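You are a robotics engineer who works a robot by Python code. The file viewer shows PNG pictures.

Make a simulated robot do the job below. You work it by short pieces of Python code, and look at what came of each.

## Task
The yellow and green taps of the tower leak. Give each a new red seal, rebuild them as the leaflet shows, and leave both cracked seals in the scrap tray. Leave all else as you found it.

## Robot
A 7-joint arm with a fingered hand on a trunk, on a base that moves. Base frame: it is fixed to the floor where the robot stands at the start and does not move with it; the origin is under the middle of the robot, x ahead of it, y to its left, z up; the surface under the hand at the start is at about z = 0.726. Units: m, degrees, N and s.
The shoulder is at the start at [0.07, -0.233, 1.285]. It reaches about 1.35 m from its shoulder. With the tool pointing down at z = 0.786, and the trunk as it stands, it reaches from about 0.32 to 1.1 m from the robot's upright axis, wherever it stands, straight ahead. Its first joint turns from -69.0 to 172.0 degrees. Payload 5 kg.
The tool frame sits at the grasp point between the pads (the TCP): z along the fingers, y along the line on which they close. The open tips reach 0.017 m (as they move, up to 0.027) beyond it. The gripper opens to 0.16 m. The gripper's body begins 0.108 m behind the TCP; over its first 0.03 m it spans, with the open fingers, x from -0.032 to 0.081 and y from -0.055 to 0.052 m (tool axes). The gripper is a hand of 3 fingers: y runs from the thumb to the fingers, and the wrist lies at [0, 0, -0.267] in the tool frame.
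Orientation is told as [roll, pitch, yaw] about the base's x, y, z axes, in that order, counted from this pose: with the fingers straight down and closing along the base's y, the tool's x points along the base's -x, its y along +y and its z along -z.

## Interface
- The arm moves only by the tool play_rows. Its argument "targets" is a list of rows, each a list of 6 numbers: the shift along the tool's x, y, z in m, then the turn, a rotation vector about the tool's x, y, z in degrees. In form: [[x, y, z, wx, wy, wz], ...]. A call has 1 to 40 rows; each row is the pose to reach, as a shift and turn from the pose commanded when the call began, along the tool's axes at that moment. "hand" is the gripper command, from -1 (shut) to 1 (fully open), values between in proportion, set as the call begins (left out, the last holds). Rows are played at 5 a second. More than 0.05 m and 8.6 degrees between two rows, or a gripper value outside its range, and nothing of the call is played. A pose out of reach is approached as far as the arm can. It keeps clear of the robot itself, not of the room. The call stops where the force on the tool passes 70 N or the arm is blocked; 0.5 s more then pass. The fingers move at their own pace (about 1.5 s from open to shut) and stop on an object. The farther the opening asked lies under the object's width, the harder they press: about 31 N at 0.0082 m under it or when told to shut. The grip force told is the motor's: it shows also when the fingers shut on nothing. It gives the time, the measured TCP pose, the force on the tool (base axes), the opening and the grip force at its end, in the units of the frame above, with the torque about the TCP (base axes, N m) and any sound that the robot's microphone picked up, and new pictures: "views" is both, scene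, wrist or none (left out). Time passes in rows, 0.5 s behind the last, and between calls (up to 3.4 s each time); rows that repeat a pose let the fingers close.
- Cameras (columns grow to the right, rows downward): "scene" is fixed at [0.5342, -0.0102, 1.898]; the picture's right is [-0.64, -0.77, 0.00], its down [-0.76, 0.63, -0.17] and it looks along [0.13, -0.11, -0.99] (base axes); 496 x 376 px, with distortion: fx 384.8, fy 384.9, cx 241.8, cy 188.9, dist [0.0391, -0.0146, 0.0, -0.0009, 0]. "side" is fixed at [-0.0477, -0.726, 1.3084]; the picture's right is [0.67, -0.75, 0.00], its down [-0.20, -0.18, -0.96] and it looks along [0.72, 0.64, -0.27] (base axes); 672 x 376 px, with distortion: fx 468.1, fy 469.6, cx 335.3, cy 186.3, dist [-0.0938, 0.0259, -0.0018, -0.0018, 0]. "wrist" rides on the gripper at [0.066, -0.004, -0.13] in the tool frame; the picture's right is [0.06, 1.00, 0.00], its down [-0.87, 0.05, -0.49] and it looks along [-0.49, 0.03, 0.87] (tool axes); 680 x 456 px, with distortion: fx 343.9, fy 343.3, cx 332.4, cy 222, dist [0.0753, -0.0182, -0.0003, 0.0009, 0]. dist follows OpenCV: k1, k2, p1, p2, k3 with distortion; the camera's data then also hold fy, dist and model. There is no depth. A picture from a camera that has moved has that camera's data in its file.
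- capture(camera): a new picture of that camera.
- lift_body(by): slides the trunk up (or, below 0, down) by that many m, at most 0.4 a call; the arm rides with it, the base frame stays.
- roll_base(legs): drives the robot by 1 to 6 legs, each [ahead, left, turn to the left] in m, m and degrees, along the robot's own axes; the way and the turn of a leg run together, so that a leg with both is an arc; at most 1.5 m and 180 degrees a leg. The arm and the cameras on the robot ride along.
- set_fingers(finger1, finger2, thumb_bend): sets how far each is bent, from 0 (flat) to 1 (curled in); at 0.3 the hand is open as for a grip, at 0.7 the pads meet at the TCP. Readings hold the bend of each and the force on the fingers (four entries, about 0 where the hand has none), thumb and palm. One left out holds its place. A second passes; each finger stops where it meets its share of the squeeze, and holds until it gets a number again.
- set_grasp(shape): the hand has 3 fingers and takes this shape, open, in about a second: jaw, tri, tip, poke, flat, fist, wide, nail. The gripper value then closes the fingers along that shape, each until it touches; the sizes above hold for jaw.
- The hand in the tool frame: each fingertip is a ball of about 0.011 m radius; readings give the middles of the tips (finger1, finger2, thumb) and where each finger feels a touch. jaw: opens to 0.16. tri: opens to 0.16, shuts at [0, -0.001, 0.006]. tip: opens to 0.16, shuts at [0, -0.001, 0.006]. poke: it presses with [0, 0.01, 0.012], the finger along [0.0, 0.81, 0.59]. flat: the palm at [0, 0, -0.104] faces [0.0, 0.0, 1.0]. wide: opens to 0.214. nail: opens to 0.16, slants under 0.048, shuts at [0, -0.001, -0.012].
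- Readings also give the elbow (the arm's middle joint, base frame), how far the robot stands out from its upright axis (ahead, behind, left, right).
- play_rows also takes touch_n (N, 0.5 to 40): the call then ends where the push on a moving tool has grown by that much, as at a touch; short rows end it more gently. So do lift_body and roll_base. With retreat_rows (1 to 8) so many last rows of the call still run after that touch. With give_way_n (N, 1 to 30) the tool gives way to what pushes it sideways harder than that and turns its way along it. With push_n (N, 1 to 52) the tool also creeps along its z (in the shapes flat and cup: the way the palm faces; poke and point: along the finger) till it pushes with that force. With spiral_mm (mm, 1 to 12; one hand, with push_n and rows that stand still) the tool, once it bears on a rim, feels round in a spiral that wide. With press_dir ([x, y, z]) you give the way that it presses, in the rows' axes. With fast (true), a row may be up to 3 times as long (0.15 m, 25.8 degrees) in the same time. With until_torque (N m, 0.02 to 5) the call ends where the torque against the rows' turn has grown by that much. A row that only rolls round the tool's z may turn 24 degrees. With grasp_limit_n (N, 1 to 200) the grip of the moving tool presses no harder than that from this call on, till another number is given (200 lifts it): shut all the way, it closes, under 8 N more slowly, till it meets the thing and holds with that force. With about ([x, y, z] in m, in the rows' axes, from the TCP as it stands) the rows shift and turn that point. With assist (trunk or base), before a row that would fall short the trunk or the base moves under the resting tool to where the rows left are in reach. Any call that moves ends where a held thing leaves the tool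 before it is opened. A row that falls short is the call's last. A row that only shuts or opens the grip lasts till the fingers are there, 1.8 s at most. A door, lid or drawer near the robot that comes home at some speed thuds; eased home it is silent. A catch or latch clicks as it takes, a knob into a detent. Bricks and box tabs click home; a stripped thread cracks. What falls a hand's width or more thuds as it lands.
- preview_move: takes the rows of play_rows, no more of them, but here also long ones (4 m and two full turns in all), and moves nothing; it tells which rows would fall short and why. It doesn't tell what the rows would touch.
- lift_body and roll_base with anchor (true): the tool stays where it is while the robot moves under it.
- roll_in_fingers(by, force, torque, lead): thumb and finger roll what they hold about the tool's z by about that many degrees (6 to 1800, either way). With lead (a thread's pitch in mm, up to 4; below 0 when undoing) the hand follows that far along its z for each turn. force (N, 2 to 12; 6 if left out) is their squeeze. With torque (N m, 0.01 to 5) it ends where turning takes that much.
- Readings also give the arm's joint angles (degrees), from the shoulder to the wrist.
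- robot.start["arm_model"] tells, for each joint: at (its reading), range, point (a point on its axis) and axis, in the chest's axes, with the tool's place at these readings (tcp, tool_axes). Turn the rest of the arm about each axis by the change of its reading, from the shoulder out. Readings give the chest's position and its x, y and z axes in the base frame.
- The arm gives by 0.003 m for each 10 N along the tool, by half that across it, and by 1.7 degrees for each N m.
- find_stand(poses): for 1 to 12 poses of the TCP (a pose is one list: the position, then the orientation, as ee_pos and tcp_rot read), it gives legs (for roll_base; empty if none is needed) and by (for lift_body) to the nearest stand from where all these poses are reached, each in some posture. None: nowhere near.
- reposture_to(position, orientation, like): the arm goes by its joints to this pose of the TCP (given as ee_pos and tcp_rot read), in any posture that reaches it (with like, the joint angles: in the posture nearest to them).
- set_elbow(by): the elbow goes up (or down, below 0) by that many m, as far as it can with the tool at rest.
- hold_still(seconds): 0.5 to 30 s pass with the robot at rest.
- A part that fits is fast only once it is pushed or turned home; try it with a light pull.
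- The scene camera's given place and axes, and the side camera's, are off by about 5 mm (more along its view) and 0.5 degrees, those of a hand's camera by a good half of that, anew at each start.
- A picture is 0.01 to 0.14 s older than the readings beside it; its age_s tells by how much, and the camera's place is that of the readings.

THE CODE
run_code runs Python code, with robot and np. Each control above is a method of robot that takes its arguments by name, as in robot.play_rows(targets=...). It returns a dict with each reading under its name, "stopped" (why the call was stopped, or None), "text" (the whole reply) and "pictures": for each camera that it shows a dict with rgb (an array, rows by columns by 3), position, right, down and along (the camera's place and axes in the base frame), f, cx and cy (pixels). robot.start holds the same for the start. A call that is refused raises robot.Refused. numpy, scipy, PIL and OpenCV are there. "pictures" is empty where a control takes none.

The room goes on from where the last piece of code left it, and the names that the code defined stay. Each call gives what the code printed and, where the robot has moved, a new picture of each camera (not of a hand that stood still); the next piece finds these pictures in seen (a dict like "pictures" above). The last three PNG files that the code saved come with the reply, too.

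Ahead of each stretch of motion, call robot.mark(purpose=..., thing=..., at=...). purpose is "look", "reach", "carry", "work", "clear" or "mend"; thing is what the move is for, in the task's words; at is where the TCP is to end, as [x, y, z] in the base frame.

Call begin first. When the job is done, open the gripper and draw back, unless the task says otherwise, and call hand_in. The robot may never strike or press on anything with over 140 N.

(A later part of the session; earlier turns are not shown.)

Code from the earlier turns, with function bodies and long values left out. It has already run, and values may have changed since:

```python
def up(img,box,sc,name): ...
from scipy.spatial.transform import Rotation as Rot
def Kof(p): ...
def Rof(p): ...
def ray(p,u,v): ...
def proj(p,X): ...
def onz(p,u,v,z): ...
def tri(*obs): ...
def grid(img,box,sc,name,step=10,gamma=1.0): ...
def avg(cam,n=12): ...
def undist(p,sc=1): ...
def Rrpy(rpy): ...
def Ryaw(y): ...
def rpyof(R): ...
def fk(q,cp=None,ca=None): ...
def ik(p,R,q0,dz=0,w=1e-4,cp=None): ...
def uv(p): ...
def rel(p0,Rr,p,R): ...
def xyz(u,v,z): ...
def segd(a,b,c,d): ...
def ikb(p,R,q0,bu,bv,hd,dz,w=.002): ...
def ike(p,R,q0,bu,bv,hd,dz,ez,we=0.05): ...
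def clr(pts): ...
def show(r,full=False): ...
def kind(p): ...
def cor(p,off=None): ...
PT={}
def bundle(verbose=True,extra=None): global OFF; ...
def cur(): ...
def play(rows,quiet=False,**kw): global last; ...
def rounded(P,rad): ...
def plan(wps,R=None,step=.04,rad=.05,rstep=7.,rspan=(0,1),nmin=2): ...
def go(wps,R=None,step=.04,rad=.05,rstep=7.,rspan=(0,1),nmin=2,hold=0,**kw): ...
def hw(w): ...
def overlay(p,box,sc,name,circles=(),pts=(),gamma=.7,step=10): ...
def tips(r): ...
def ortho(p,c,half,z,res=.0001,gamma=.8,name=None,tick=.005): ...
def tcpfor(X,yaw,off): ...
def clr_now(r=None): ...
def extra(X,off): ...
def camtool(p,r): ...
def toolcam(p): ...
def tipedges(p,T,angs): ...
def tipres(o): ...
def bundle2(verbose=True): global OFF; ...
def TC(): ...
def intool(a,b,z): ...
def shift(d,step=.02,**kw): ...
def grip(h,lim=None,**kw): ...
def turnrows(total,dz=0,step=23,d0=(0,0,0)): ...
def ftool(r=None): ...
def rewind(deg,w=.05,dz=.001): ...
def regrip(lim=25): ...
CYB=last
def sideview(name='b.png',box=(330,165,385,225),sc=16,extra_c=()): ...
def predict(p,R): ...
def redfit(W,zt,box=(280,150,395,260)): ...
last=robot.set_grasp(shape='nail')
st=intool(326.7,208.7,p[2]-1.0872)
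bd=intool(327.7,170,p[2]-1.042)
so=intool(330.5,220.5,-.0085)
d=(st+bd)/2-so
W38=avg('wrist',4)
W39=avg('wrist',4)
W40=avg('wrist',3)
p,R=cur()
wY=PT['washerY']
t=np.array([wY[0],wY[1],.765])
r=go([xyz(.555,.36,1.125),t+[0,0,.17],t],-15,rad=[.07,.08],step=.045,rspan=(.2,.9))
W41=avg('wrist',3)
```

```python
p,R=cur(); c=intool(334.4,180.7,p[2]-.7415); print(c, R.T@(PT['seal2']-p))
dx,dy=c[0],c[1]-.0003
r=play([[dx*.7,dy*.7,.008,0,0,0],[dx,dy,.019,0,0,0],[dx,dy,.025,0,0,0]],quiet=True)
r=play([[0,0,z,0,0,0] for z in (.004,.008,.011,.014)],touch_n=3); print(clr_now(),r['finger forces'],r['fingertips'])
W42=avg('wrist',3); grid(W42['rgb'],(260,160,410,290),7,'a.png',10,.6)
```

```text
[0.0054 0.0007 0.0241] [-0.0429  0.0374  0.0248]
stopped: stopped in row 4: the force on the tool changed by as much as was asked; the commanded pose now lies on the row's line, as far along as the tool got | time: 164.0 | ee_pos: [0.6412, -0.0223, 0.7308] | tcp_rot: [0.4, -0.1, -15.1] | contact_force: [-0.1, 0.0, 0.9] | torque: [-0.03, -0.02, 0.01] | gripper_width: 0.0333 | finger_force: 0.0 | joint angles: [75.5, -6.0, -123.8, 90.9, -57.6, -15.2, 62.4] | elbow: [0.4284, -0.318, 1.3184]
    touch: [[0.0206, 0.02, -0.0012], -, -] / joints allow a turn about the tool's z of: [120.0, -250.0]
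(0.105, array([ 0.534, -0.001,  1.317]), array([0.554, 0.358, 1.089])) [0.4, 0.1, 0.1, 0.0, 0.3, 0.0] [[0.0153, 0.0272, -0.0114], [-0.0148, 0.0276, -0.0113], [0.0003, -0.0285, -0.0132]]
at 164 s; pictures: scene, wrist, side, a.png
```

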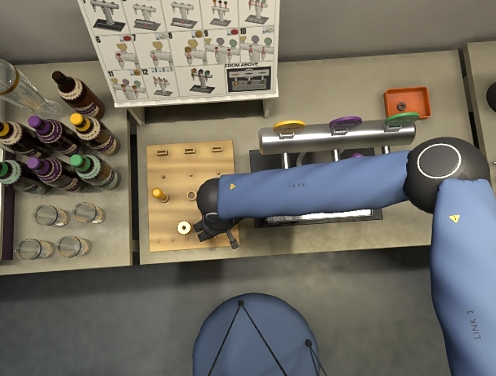

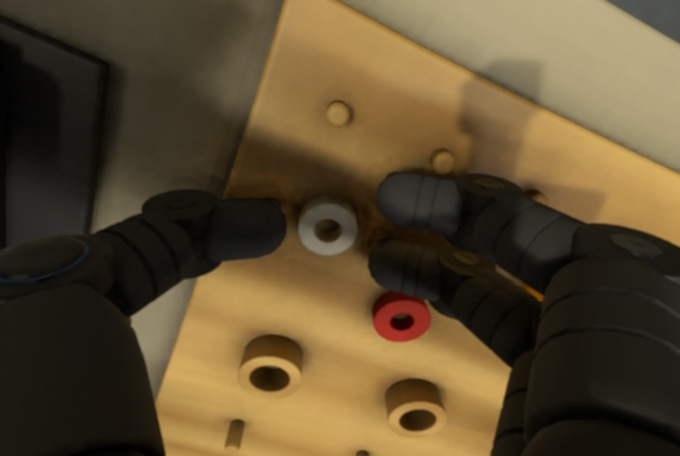

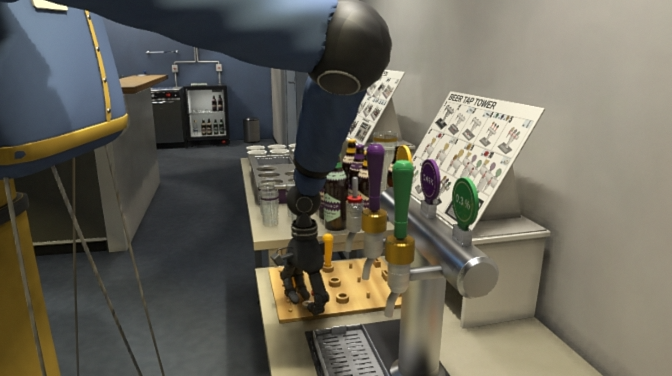

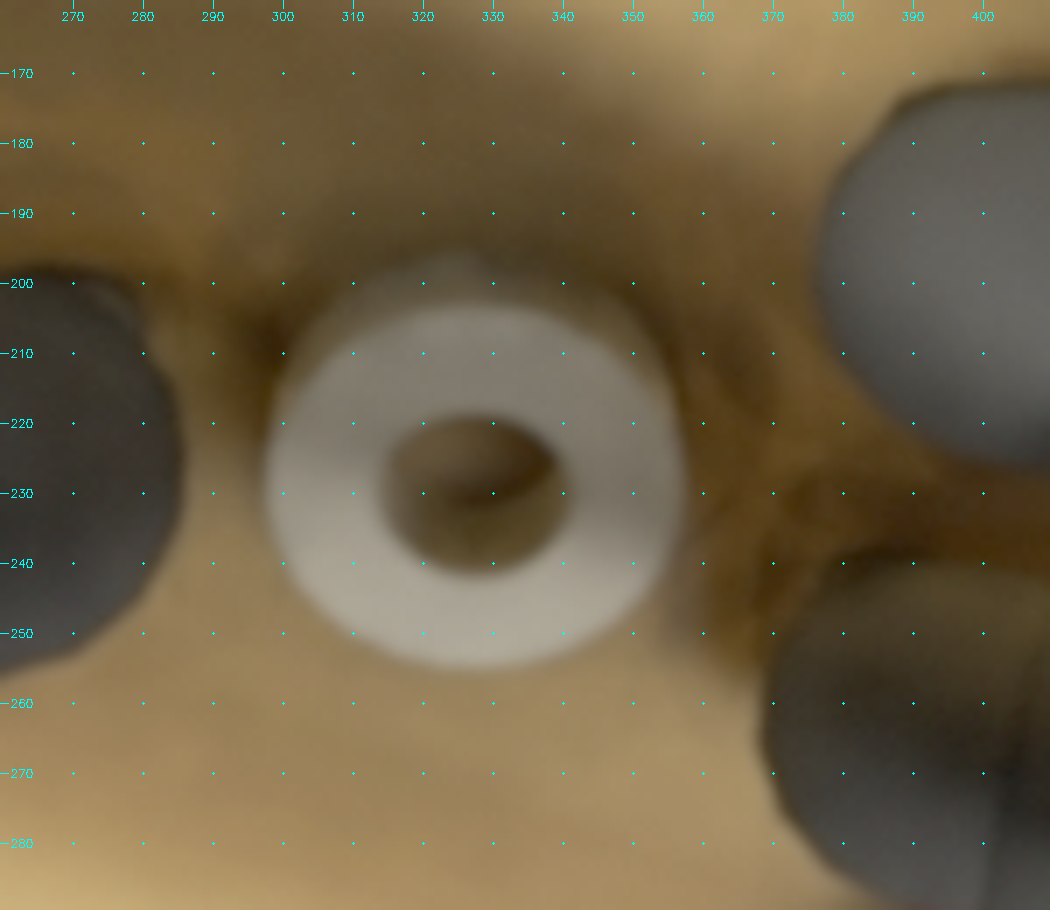

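```python
print(intool(327.6,230.3,-.0095))
r=play([[0]*6]*6,hand=-1,grasp_limit_n=5,push_n=3); print(r['finger forces'],r['fingertips'])
robot.mark(purpose='carry',thing='yellow tap washer',at=[0.601,-0.201,1.047])
r=play([[0,0,-z,0,0,0] for z in (.004,.012,.020,.028)]); print(r['finger forces'],r['fingertips'])
W43=avg('wrist',3); grid(W43['rgb'],(260,160,410,290),7,'a.png',10,.6)
```

```text
[-0.0023 -0.0018 -0.0095]
stopped: None | time: 165.9 | ee_pos: [0.6409, -0.0225, 0.7303] | tcp_rot: [0.4, -0.2, -15.1] | contact_force: [0.2, -0.5, 3.3] | torque: [-0.01, -0.04, 0.03] | gripper_width: 0.0105 | finger_force: 5.1 | joint angles: [75.4, -5.9, -123.9, 90.9, -57.4, -15.2, 62.3] | elbow: [0.4287, -0.314, 1.3181]
    mean force: [-0.27, 0.01, 2.56] / touch: [[0.0076, 0.0064, -0.0096], [-0.0111, 0.0131, -0.0029], [-0.0007, -0.0106, -0.009]] / joints allow a turn about the tool's z of: [120.0, -250.0]
[0.8, 5.2, 0.1, 0.0, 4.5, 0.0] [[0.0154, 0.0097, -0.0133], [-0.015, 0.0178, -0.0119], [-0.0004, -0.0204, -0.0139]]
stopped: None | time: 167.1 | ee_pos: [0.6399, -0.0228, 0.7559] | tcp_rot: [0.4, -0.2, -15.1] | contact_force: [-0.6, -0.1, -0.6] | torque: [0.01, 0.01, 0.0] | gripper_width: 0.0095 | finger_force: 3.4 | joint angles: [77.0, -5.4, -122.4, 93.2, -59.2, -14.9, 63.8] | elbow: [0.4283, -0.3236, 1.3344]
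    touch: [[0.0086, 0.0049, -0.0067], [-0.0088, 0.0104, -0.0032], [-0.0012, -0.0098, -0.0092]] / joints allow a turn about the tool's z of: [120.0, -250.0]
[2.0, 3.1, 0.0, 0.0, 3.0, 0.0] [[0.0148, 0.0088, -0.0128], [-0.0158, 0.0182, -0.0099], [-0.0005, -0.0188, -0.014]]
at 167 s; pictures: scene, wrist, side, a.png
```

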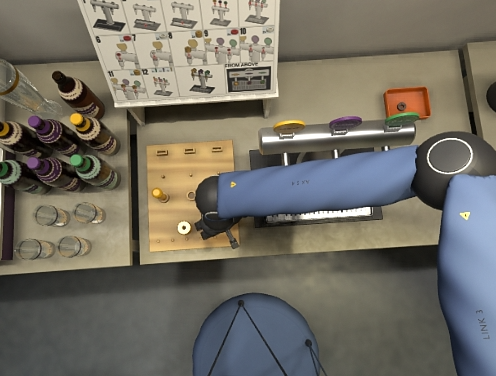

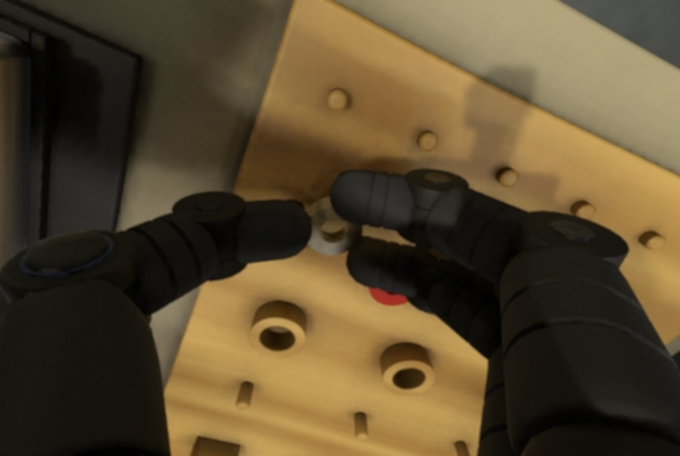

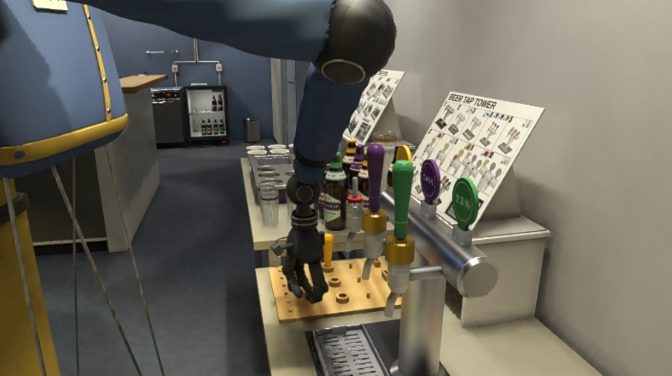

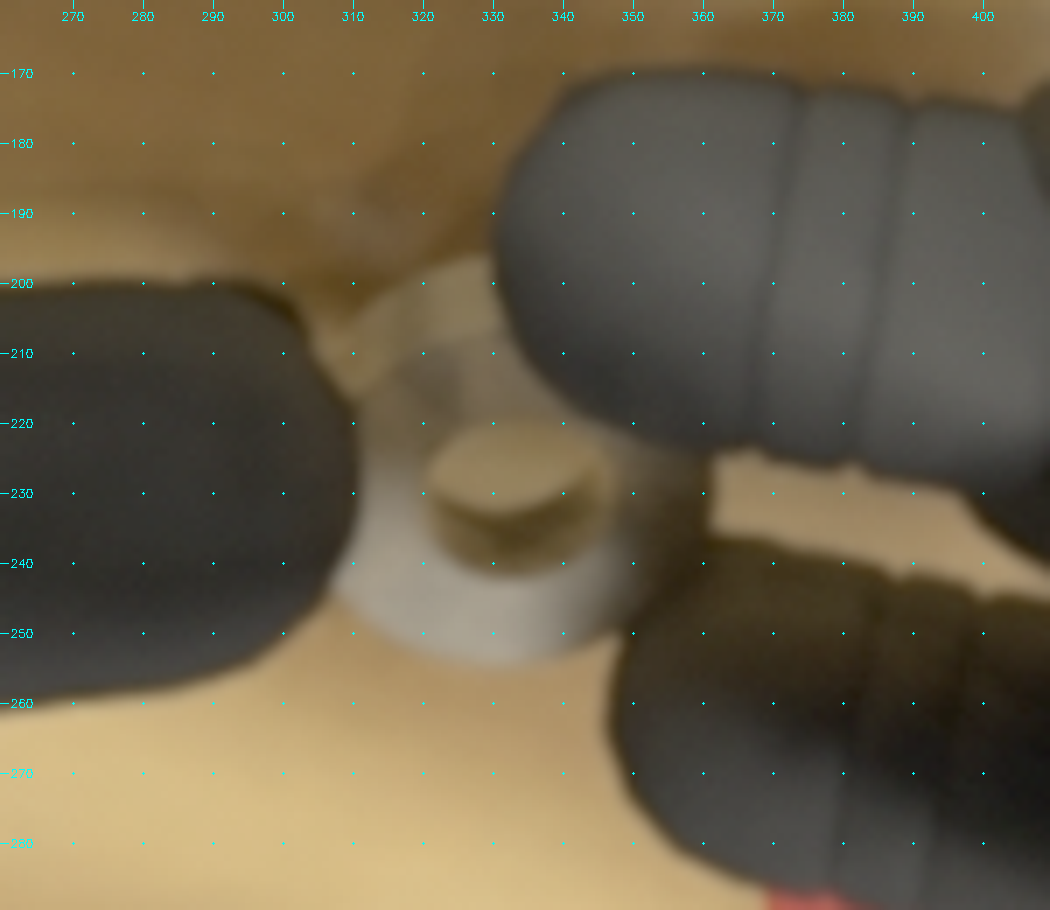

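```python
r=play([[0,0,-z,0,0,0] for z in (.006,.016,.026,.032)]); print(r['finger forces'],r['fingertips'])
W44=avg('wrist',4); grid(W44['rgb'],(260,160,410,290),7,'a.png',10,.6)
D=avg('side',6); grid(D['rgb'],(285,260,330,305),20,'b.png',10,.6)
```

```text
stopped: None | time: 168.4 | ee_pos: [0.641, -0.0224, 0.7881] | tcp_rot: [0.4, -0.2, -15.1] | contact_force: [-0.3, 0.2, 0.6] | torque: [-0.02, -0.03, 0.03] | gripper_width: 0.0092 | finger_force: 3.2 | joint angles: [79.4, -5.0, -121.0, 96.2, -60.7, -13.9, 66.0] | elbow: [0.4281, -0.33, 1.3569]
    touch: [[0.0087, 0.0042, -0.0066], [-0.0092, 0.0113, -0.0023], [-0.0023, -0.0103, -0.0083]] / joints allow a turn about the tool's z of: [110.0, -250.0]
[2.2, 3.7, 0.0, 0.0, 3.0, 0.1] [[0.0153, 0.0091, -0.011], [-0.0158, 0.0182, -0.0099], [-0.0005, -0.0188, -0.014]]
at 168 s; pictures: scene, wrist, side, a.png, b.png
```

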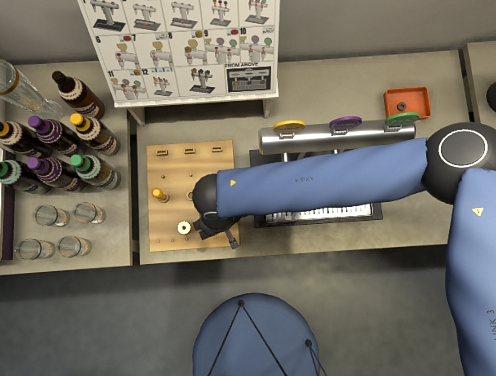

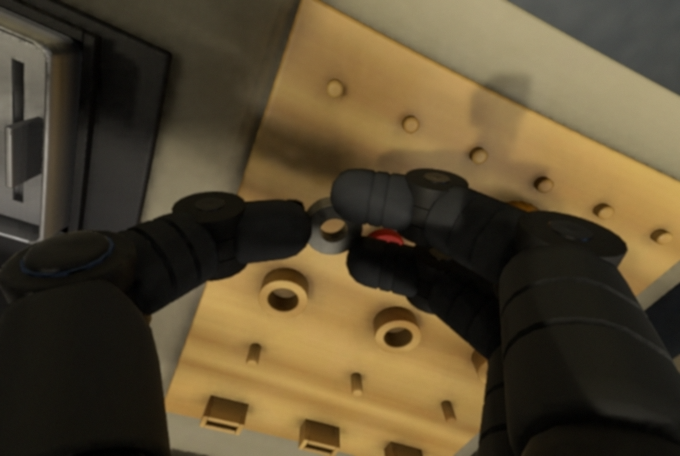

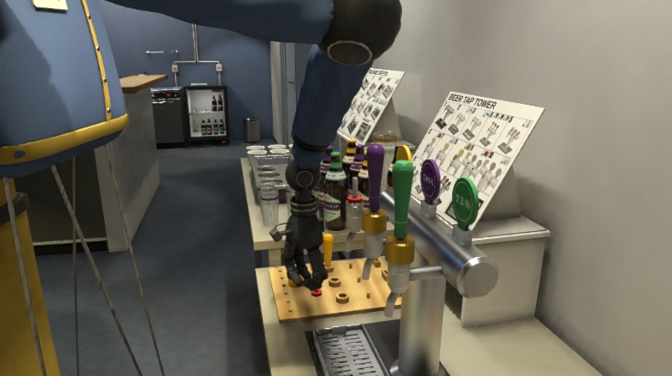

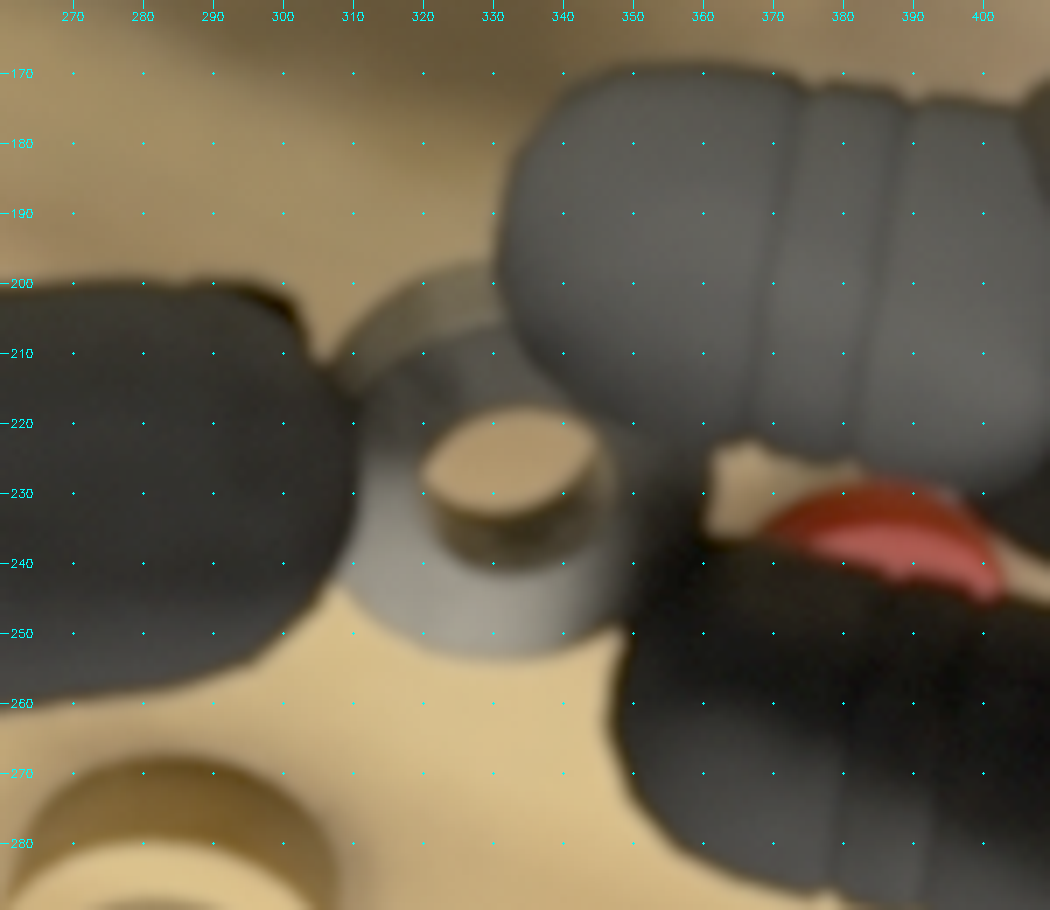

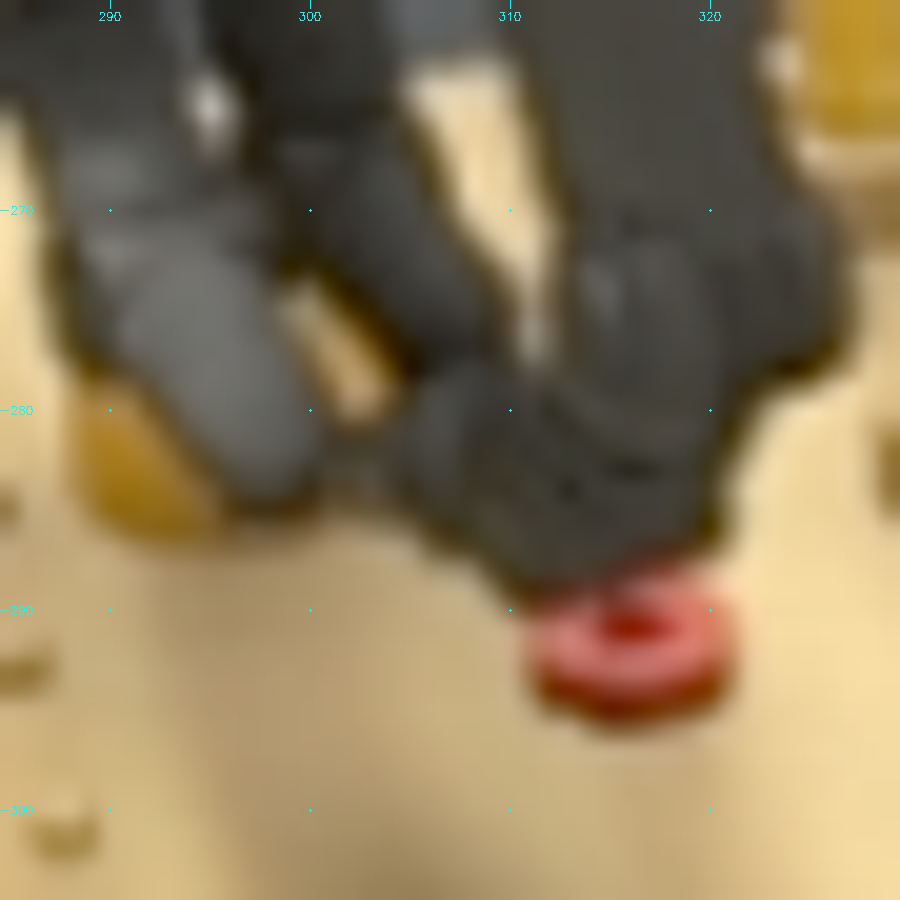

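```python
wt=intool(333.5,229.7,-.0095); wb=intool(331.7,221.3,-.002); ax=(wb-wt)/np.linalg.norm(wb-wt); print(wt,wb,ax)
def levelR(yaw,ax,k=1.):
    w=np.cross(ax,[0,0,1.]); return Ryaw(yaw)@Rot.from_rotvec(w*k).as_matrix()
Rw=levelR(-36,ax,.85); print(rpyof(Rw))
YS=np.array([0.6008,-0.2008,1.0872])
t=YS+[0,0,.012]-Rw@wb
p,R=cur()
r=go([p+[0,0,.15],xyz(.565,.355,1.135),t+[0,0,.033],t],Rw,rad=[.08,.07,.03],step=.035,rspan=(.1,.8)); print(clr_now(),r['finger forces'],r['fingertips'])
W45=avg('wrist',4); overlay(W45,(270,130,400,270),8,'a.png',[],[YS,YS-[0,0,.038]],gamma=.55)
```

```text
[-0.0019  0.0006 -0.0095] [-0.0022 -0.0001 -0.002 ] [-0.0514 -0.0916  0.9945]
[  4.4637   2.5006 -35.9025]
stopped: None | time: 172.8 | ee_pos: [0.6051, -0.1979, 1.0999] | tcp_rot: [4.2, 2.5, -35.7] | contact_force: [0.0, -0.1, -0.5] | torque: [0.01, -0.01, 0.01] | gripper_width: 0.0083 | finger_force: 3.5 | joint angles: [104.7, 16.0, -110.4, 112.2, -66.2, 10.0, 81.5] | elbow: [0.2689, -0.4532, 1.6018]
    touch: [[0.0077, 0.0055, -0.0069], [-0.0095, 0.0107, -0.0021], [-0.0016, -0.01, -0.0059]] / joints allow a turn about the tool's z of: [90.0, -260.0]
(0.309, array([ 0.488, -0.207,  1.603]), array([0.602, 0.177, 1.461])) [2.3, 4.1, 0.0, 0.0, 3.3, 0.0] [[0.015, 0.0092, -0.0114], [-0.0158, 0.0182, -0.0099], [-0.0001, -0.0195, -0.0135]]
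at 173 s; pictures: scene, wrist, side, a.png
```

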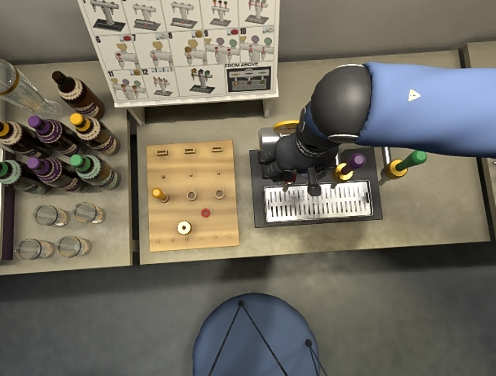

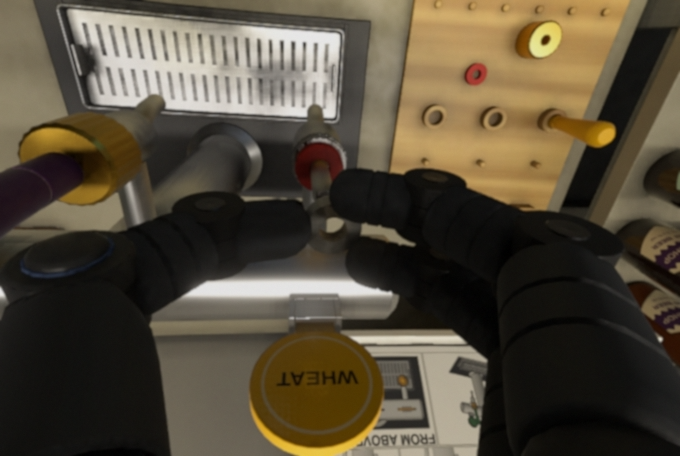

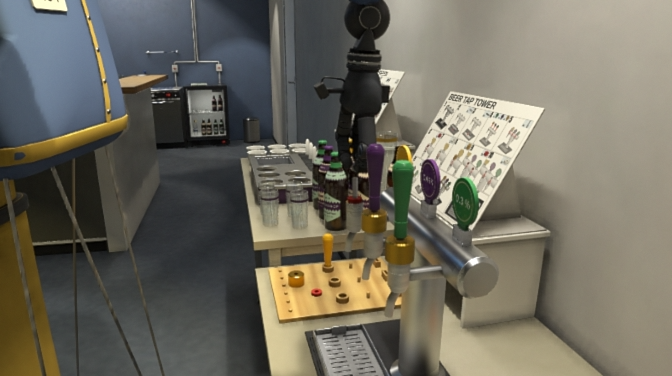

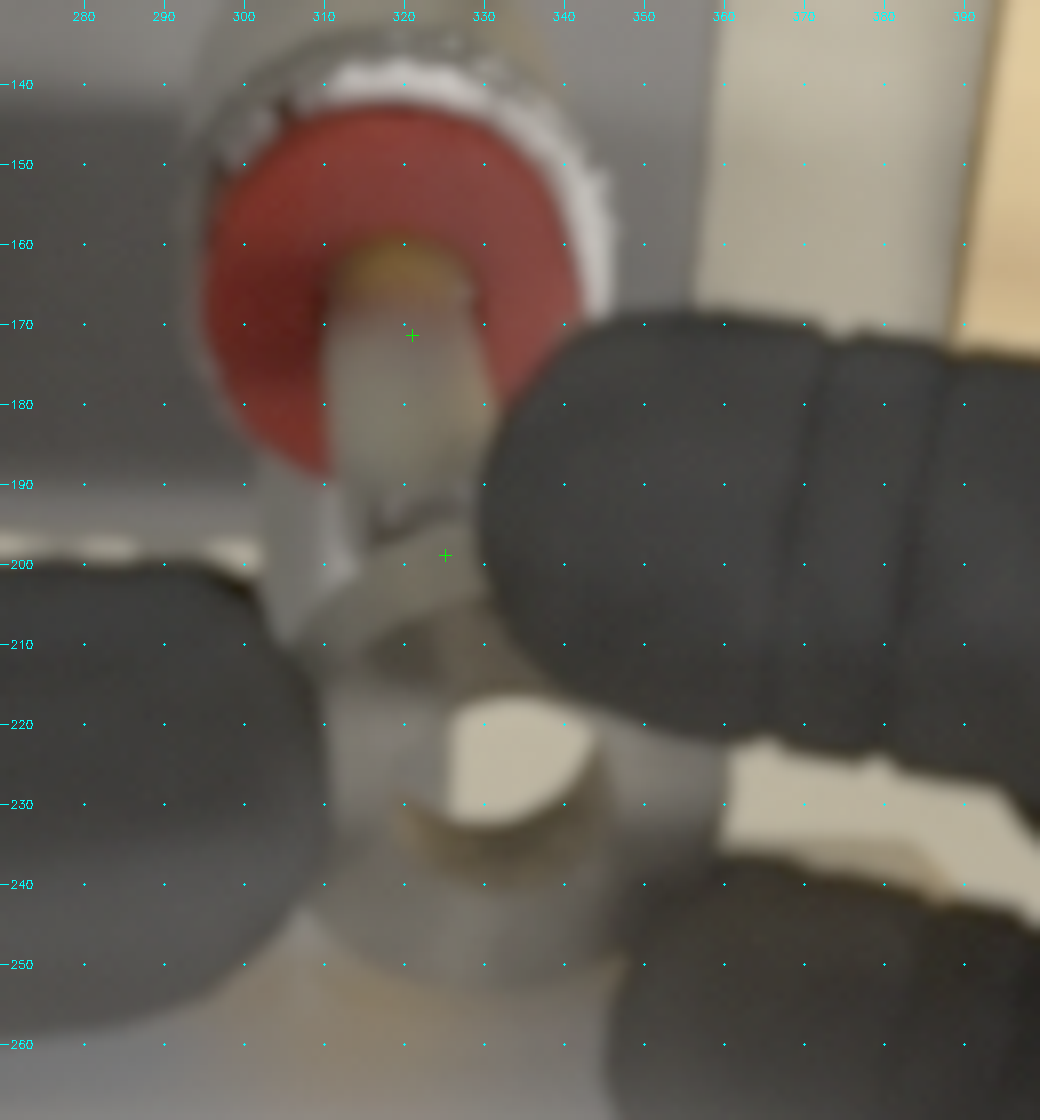

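```python
def wray(a,b,z):
    p,R=cur(); o,d=ray(TC(),a,b); o=p+R@o; d=R@d; return o+d*(z-o[2])/d[2]
def wmove(dlist,R=None,**kw):
    p,Rc=cur(); rv=np.zeros(3) if R is None else Rot.from_matrix(Rc.T@R).as_rotvec(degrees=True)
    return play([np.r_[Rc.T@np.array(d),rv] for d in dlist],**kw)
p,R=cur()
wt=intool(332.7,228.5,-.009); wb=intool(330.3,221,-.0015); ax=(wb-wt)/np.linalg.norm(wb-wt); print(ax,R@ax)
s1=wray(319,168.5,1.049); s2=wray(323.3,198,1.0872); print(s1,s2,p+R@wb)
Rw=levelR(-36,ax,.85); print(rpyof(Rw))
tgt=np.r_[(s1[:2]+s2[:2])/2,1.0872+.003]-Rw@wb
d=tgt-p; print(d)
r=wmove([d*[.7,.7,.3],d*[1,1,.7],d],Rw); print(r['finger forces'])
W46=avg('wrist',4); overlay(W46,(270,130,400,270),8,'a.png',[],[],gamma=.55)
```

```text
[-0.1061 -0.123   0.9867] [ 0.0214 -0.0775 -0.9968]
[ 0.6005 -0.1989  1.049 ] [ 0.6016 -0.1994  1.0872] [ 0.6066 -0.2     1.1012]
[  6.0084   5.1563 -35.7292]
[-0.0056  0.0009 -0.0109]
stopped: None | time: 174.0 | ee_pos: [0.5971, -0.1976, 1.0878] | tcp_rot: [6.2, 5.1, -35.7] | contact_force: [-0.2, -1.0, -0.3] | torque: [0.0, 0.02, 0.0] | gripper_width: 0.008 | finger_force: 3.1 | joint angles: [103.1, 17.4, -110.4, 111.5, -65.2, 11.7, 80.1] | elbow: [0.2602, -0.4636, 1.5868]
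    touch: [[0.0084, 0.0032, -0.004], [-0.0086, 0.0111, -0.0023], [-0.0011, -0.0099, -0.0081]] / joints allow a turn about the tool's z of: [90.0, -260.0]
[0.9, 3.0, 0.1, 0.0, 3.0, 0.0]
at 174 s; pictures: scene, wrist, side, a.png
```

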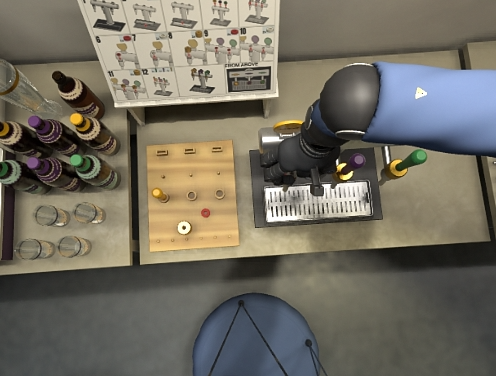

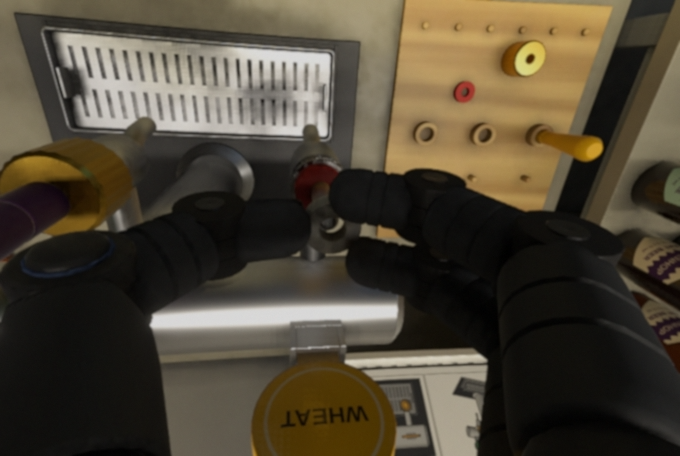

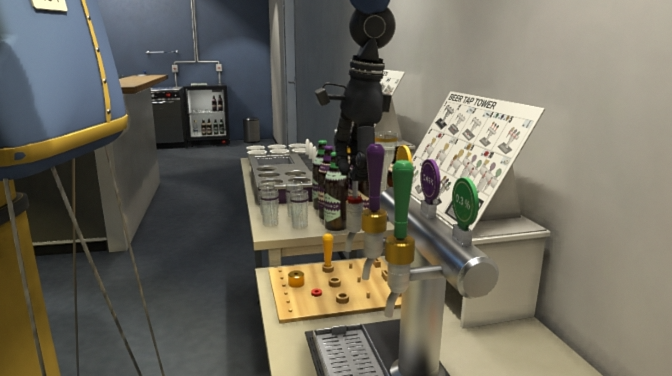

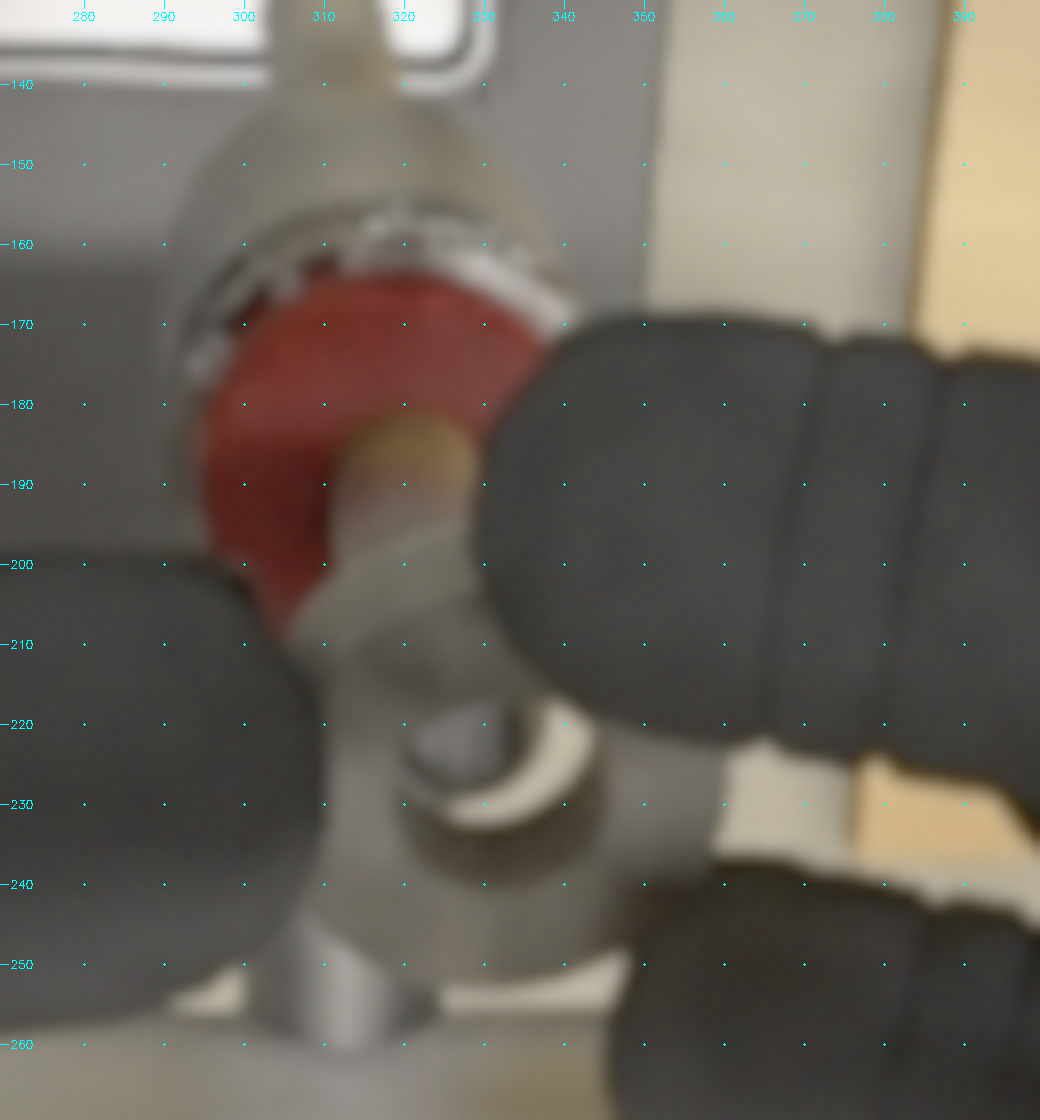

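```python
p,R=cur()
wt=intool(332.3,228.3,-.009); wb=intool(330,221.2,-.0015)
s1=wray(319.7,189.7,1.049); s2=wray(326.6,220.3,1.0872); print(s1,s2,p+R@wb)
d=(s1+2*s2)/3-(p+R@wb); d[2]=0; print(d)
r=wmove([d+[0,0,-z] for z in (0,.002,.005,.008,.011,.014,.017)],touch_n=1.5); print(r['finger forces'])
W47=avg('wrist',4); overlay(W47,(270,130,400,270),8,'a.png',[],[],gamma=.55)
```

```text
[ 0.598  -0.2008  1.049 ] [ 0.5983 -0.2012  1.0872] [ 0.5987 -0.1999  1.089 ]
[-0.0005 -0.0011  0.    ]
stopped: None | time: 175.9 | ee_pos: [0.5962, -0.1996, 1.0717] | tcp_rot: [6.2, 5.1, -35.7] | contact_force: [0.2, 0.1, -0.4] | torque: [-0.04, 0.04, -0.03] | gripper_width: 0.0086 | finger_force: 2.8 | joint angles: [101.9, 17.4, -111.0, 111.2, -64.8, 10.4, 79.5] | elbow: [0.2588, -0.4637, 1.577]
    touch: [-, [-0.0096, 0.0107, -0.0011], [-0.0008, -0.0106, -0.0071]] / joints allow a turn about the tool's z of: [90.0, -260.0]
[0.2, 3.5, 0.1, 0.0, 3.1, 0.1]
at 176 s; pictures: scene, wrist, side, a.png
```

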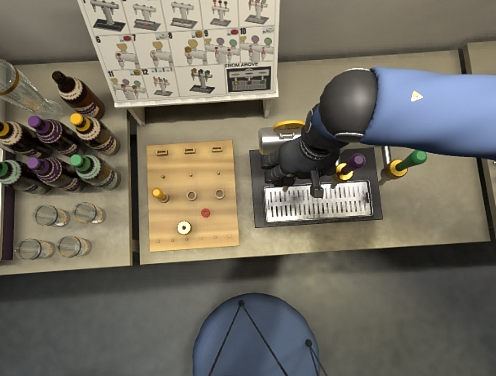

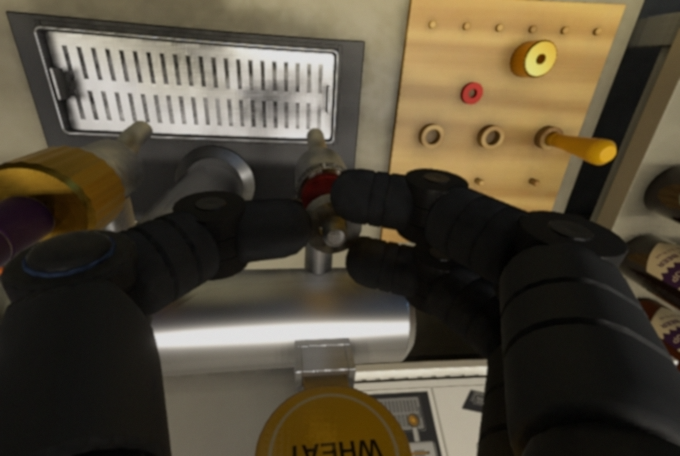

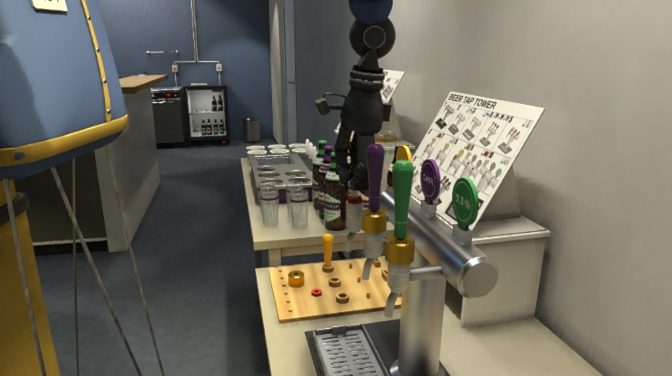

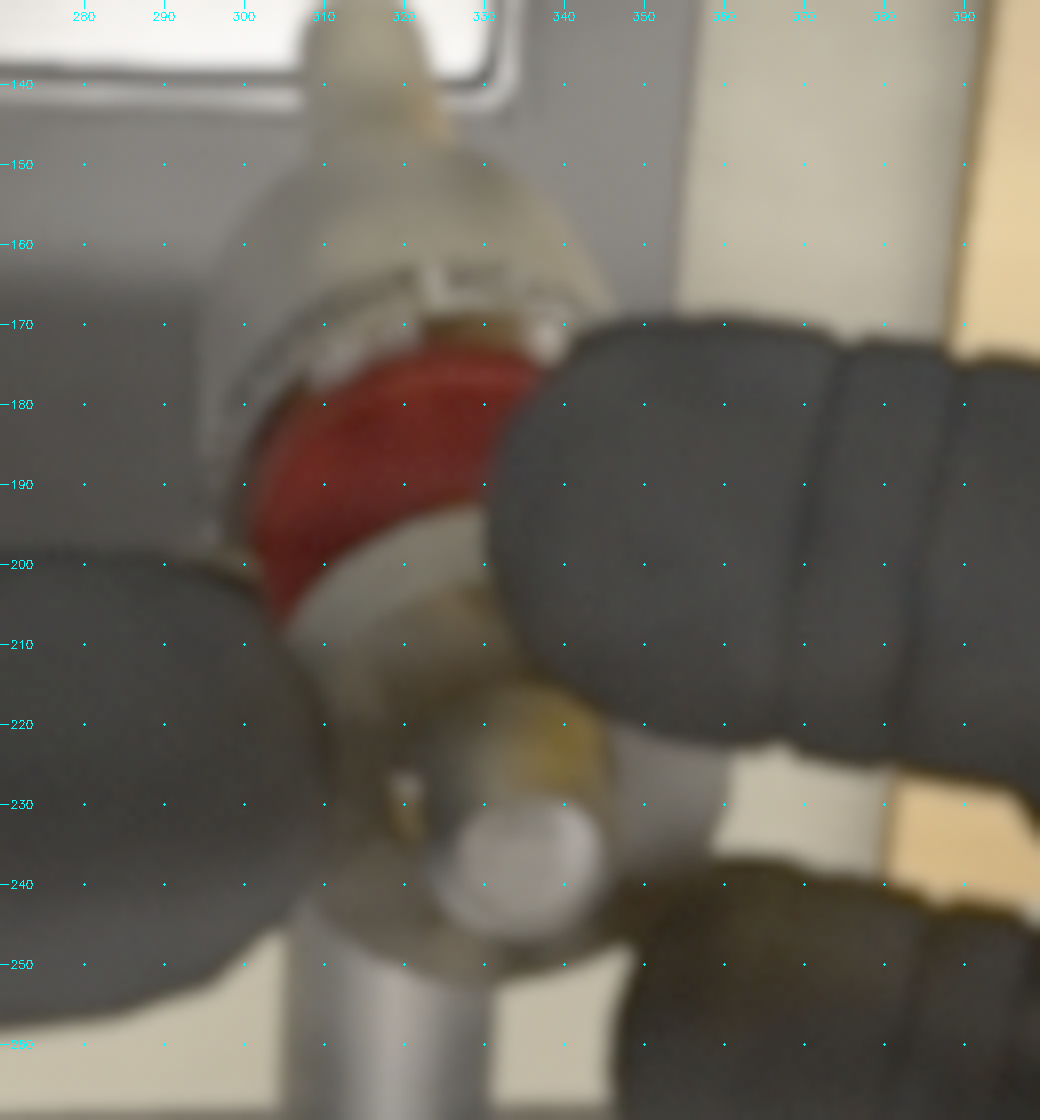

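```python
r=wmove([[0,0.0003,-z] for z in (.005,.010,.015,.019,.022,.025,.028)],touch_n=2); print(r['finger forces'])
robot.mark(purpose='clear',thing='yellow tap washer',at=[0.6,-0.2,1.12])
r=play([[0]*6],hand=hw(.034))
p,R=cur()
r=go([p+[0.002,0,.068]],-36,step=.025,rspan=(.3,1))
W48=avg('wrist',3); D48=sideview(); grid(W48['rgb'],(280,110,390,220),7,'a.png',10,.6)
```

```text
stopped: stopped in row 7: the force on the tool changed by as much as was asked; the commanded pose now lies on the row's line, as far along as the tool got | time: 177.7 | ee_pos: [0.5958, -0.1988, 1.0494] | tcp_rot: [6.2, 5.1, -35.7] | contact_force: [0.2, 0.0, -0.2] | torque: [0.03, -0.03, 0.02] | gripper_width: 0.0081 | finger_force: 4.4 | joint angles: [100.5, 17.0, -112.1, 110.6, -63.8, 8.9, 79.1] | elbow: [0.264, -0.4627, 1.5648]
    touch: [[0.0092, 0.0039, -0.0027], [-0.0091, 0.0112, -0.002], [-0.0029, -0.0091, -0.0065]] / joints allow a turn about the tool's z of: [90.0, -260.0]
[2.1, 4.1, 0.1, 0.0, 4.2, 0.0]
stopped: None | time: 179.1 | ee_pos: [0.5955, -0.1989, 1.0494] | tcp_rot: [6.2, 5.1, -35.7] | contact_force: [0.8, 0.4, -0.6] | torque: [0.01, 0.04, -0.03] | gripper_width: 0.0311 | finger_force: 0.0 | joint angles: [100.5, 17.0, -112.2, 110.6, -63.8, 8.9, 79.1] | elbow: [0.264, -0.4627, 1.5648]
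    mean force: [-0.1, -0.17, 0.22] / joints allow a turn about the tool's z of: [90.0, -260.0]
stopped: None | time: 180.5 | ee_pos: [0.5978, -0.1966, 1.1178] | tcp_rot: [-0.2, 0.2, -36.1] | contact_force: [0.1, -0.8, 0.4] | torque: [-0.03, 0.0, 0.01] | gripper_width: 0.0311 | finger_force: 0.1 | joint angles: [107.0, 14.1, -110.0, 114.2, -69.4, 8.6, 85.3] | elbow: [0.2818, -0.442, 1.6244]
    joints allow a turn about the tool's z of: [90.0, -270.0]
at 180 s; pictures: scene, wrist, side, b.png, a.png
```

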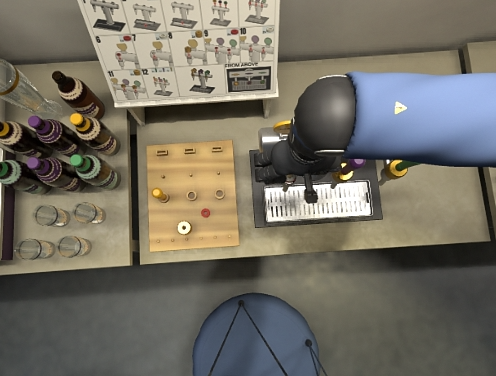

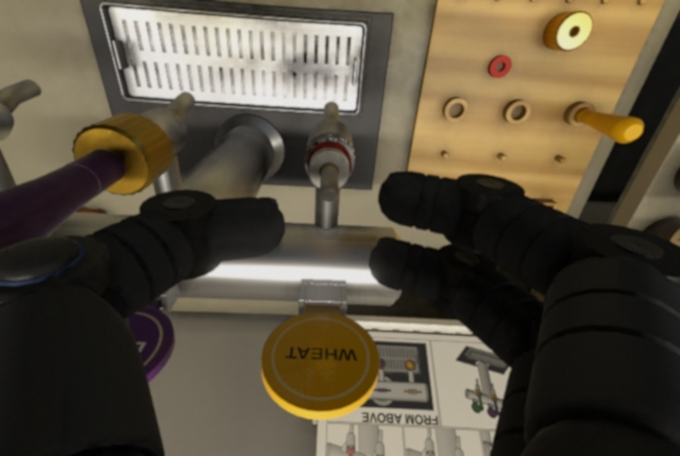

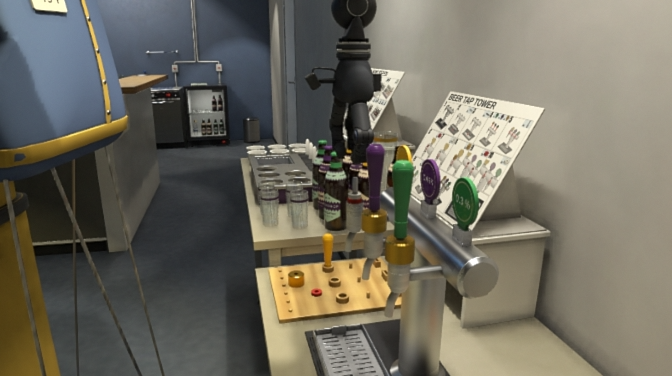

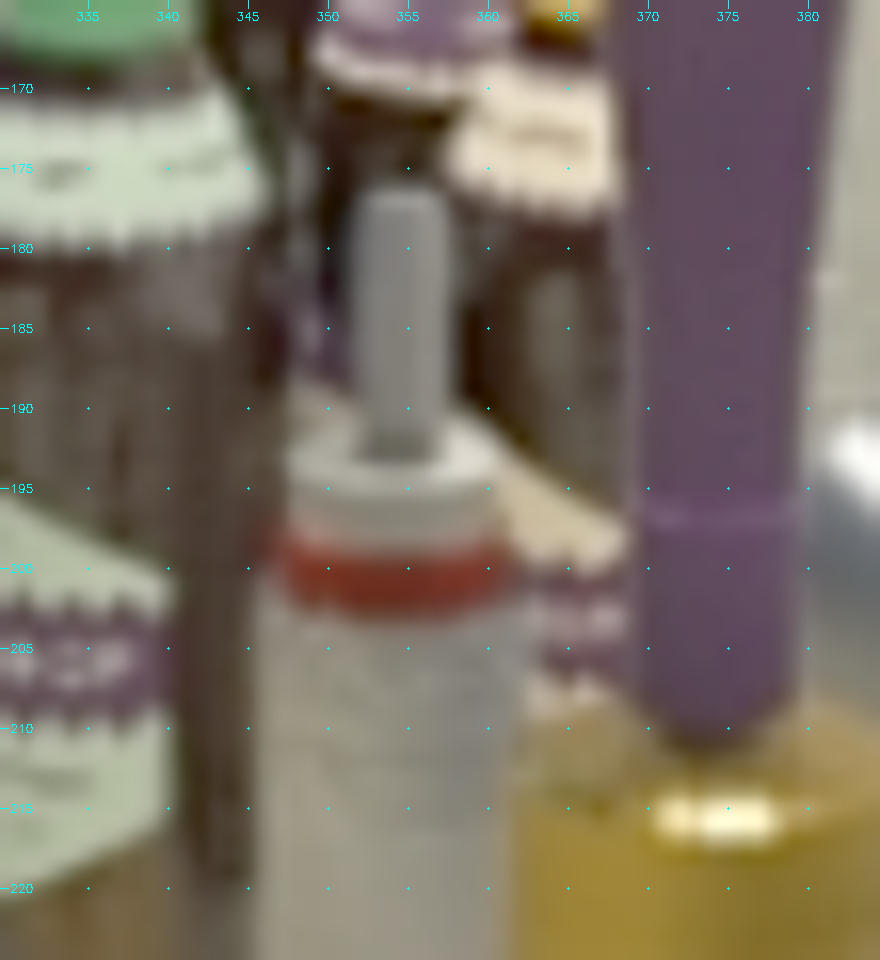

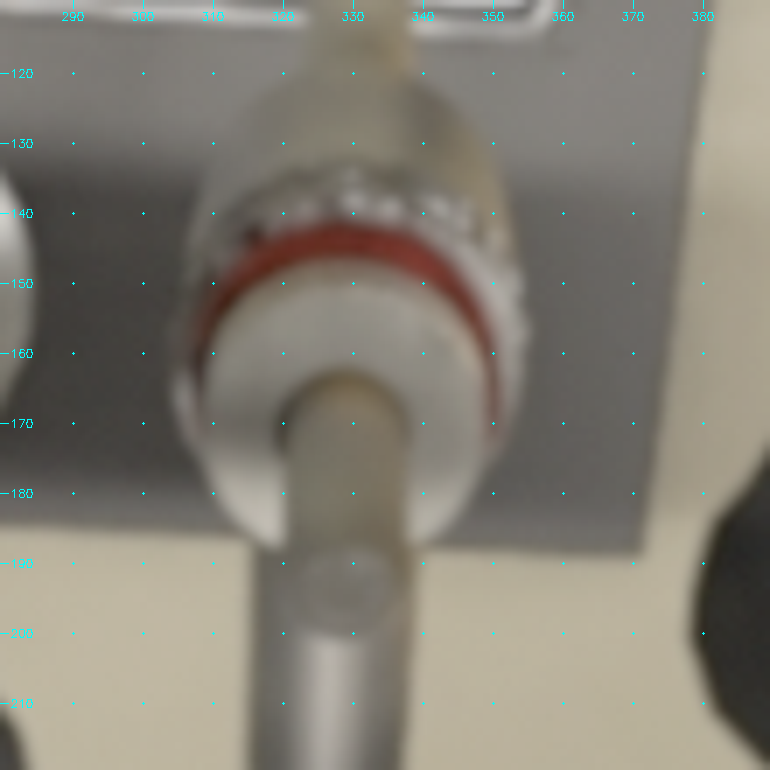

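```python
cb=np.array(CYB['ee_pos'])
robot.mark(purpose='reach',thing='yellow tap collar',at=[float(x) for x in cb])
r=go([xyz(.55,.42,1.12),cb+[0,0,.16]],54,rad=.1,step=.04,rspan=(.25,1)); print(clr_now())
last=robot.set_grasp(shape='jaw')
r=go([cb+[0,0,.045]],54,step=.03,hand=hw(.054),hold=1); print(clr_now())
W49=avg('wrist',3); grid(W49['rgb'],(270,110,400,240),8,'a.png',10,.7)
```

```text
stopped: None | time: 185.5 | ee_pos: [0.7013, 0.0708, 0.9162] | tcp_rot: [0.0, -0.1, 53.9] | contact_force: [0.4, -0.2, -0.6] | torque: [0.01, -0.01, 0.03] | gripper_width: 0.0311 | finger_force: 0.0 | joint angles: [93.0, -16.2, -115.7, 98.1, -63.4, -0.9, 9.9] | elbow: [0.5019, -0.2504, 1.4697]
    joints allow a turn about the tool's z of: [170.0, -180.0]
(0.285, array([0.555, 0.098, 1.47 ]), array([0.525, 0.477, 1.278]))
stopped: None | time: 188.3 | ee_pos: [0.7053, 0.0747, 0.8002] | tcp_rot: [0.0, 0.0, 53.9] | contact_force: [0.3, 0.1, -0.4] | torque: [-0.01, -0.02, 0.03] | gripper_width: 0.0605 | finger_force: 4.2 | joint angles: [77.9, -15.0, -115.7, 88.7, -67.4, -11.4, 0.7] | elbow: [0.4861, -0.2437, 1.3304]
    joints allow a turn about the tool's z of: [180.0, -180.0]
(0.167, array([0.541, 0.09 , 1.331]), array([0.543, 0.48 , 1.161]))
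at 188 s; pictures: scene, wrist, side, a.png
```

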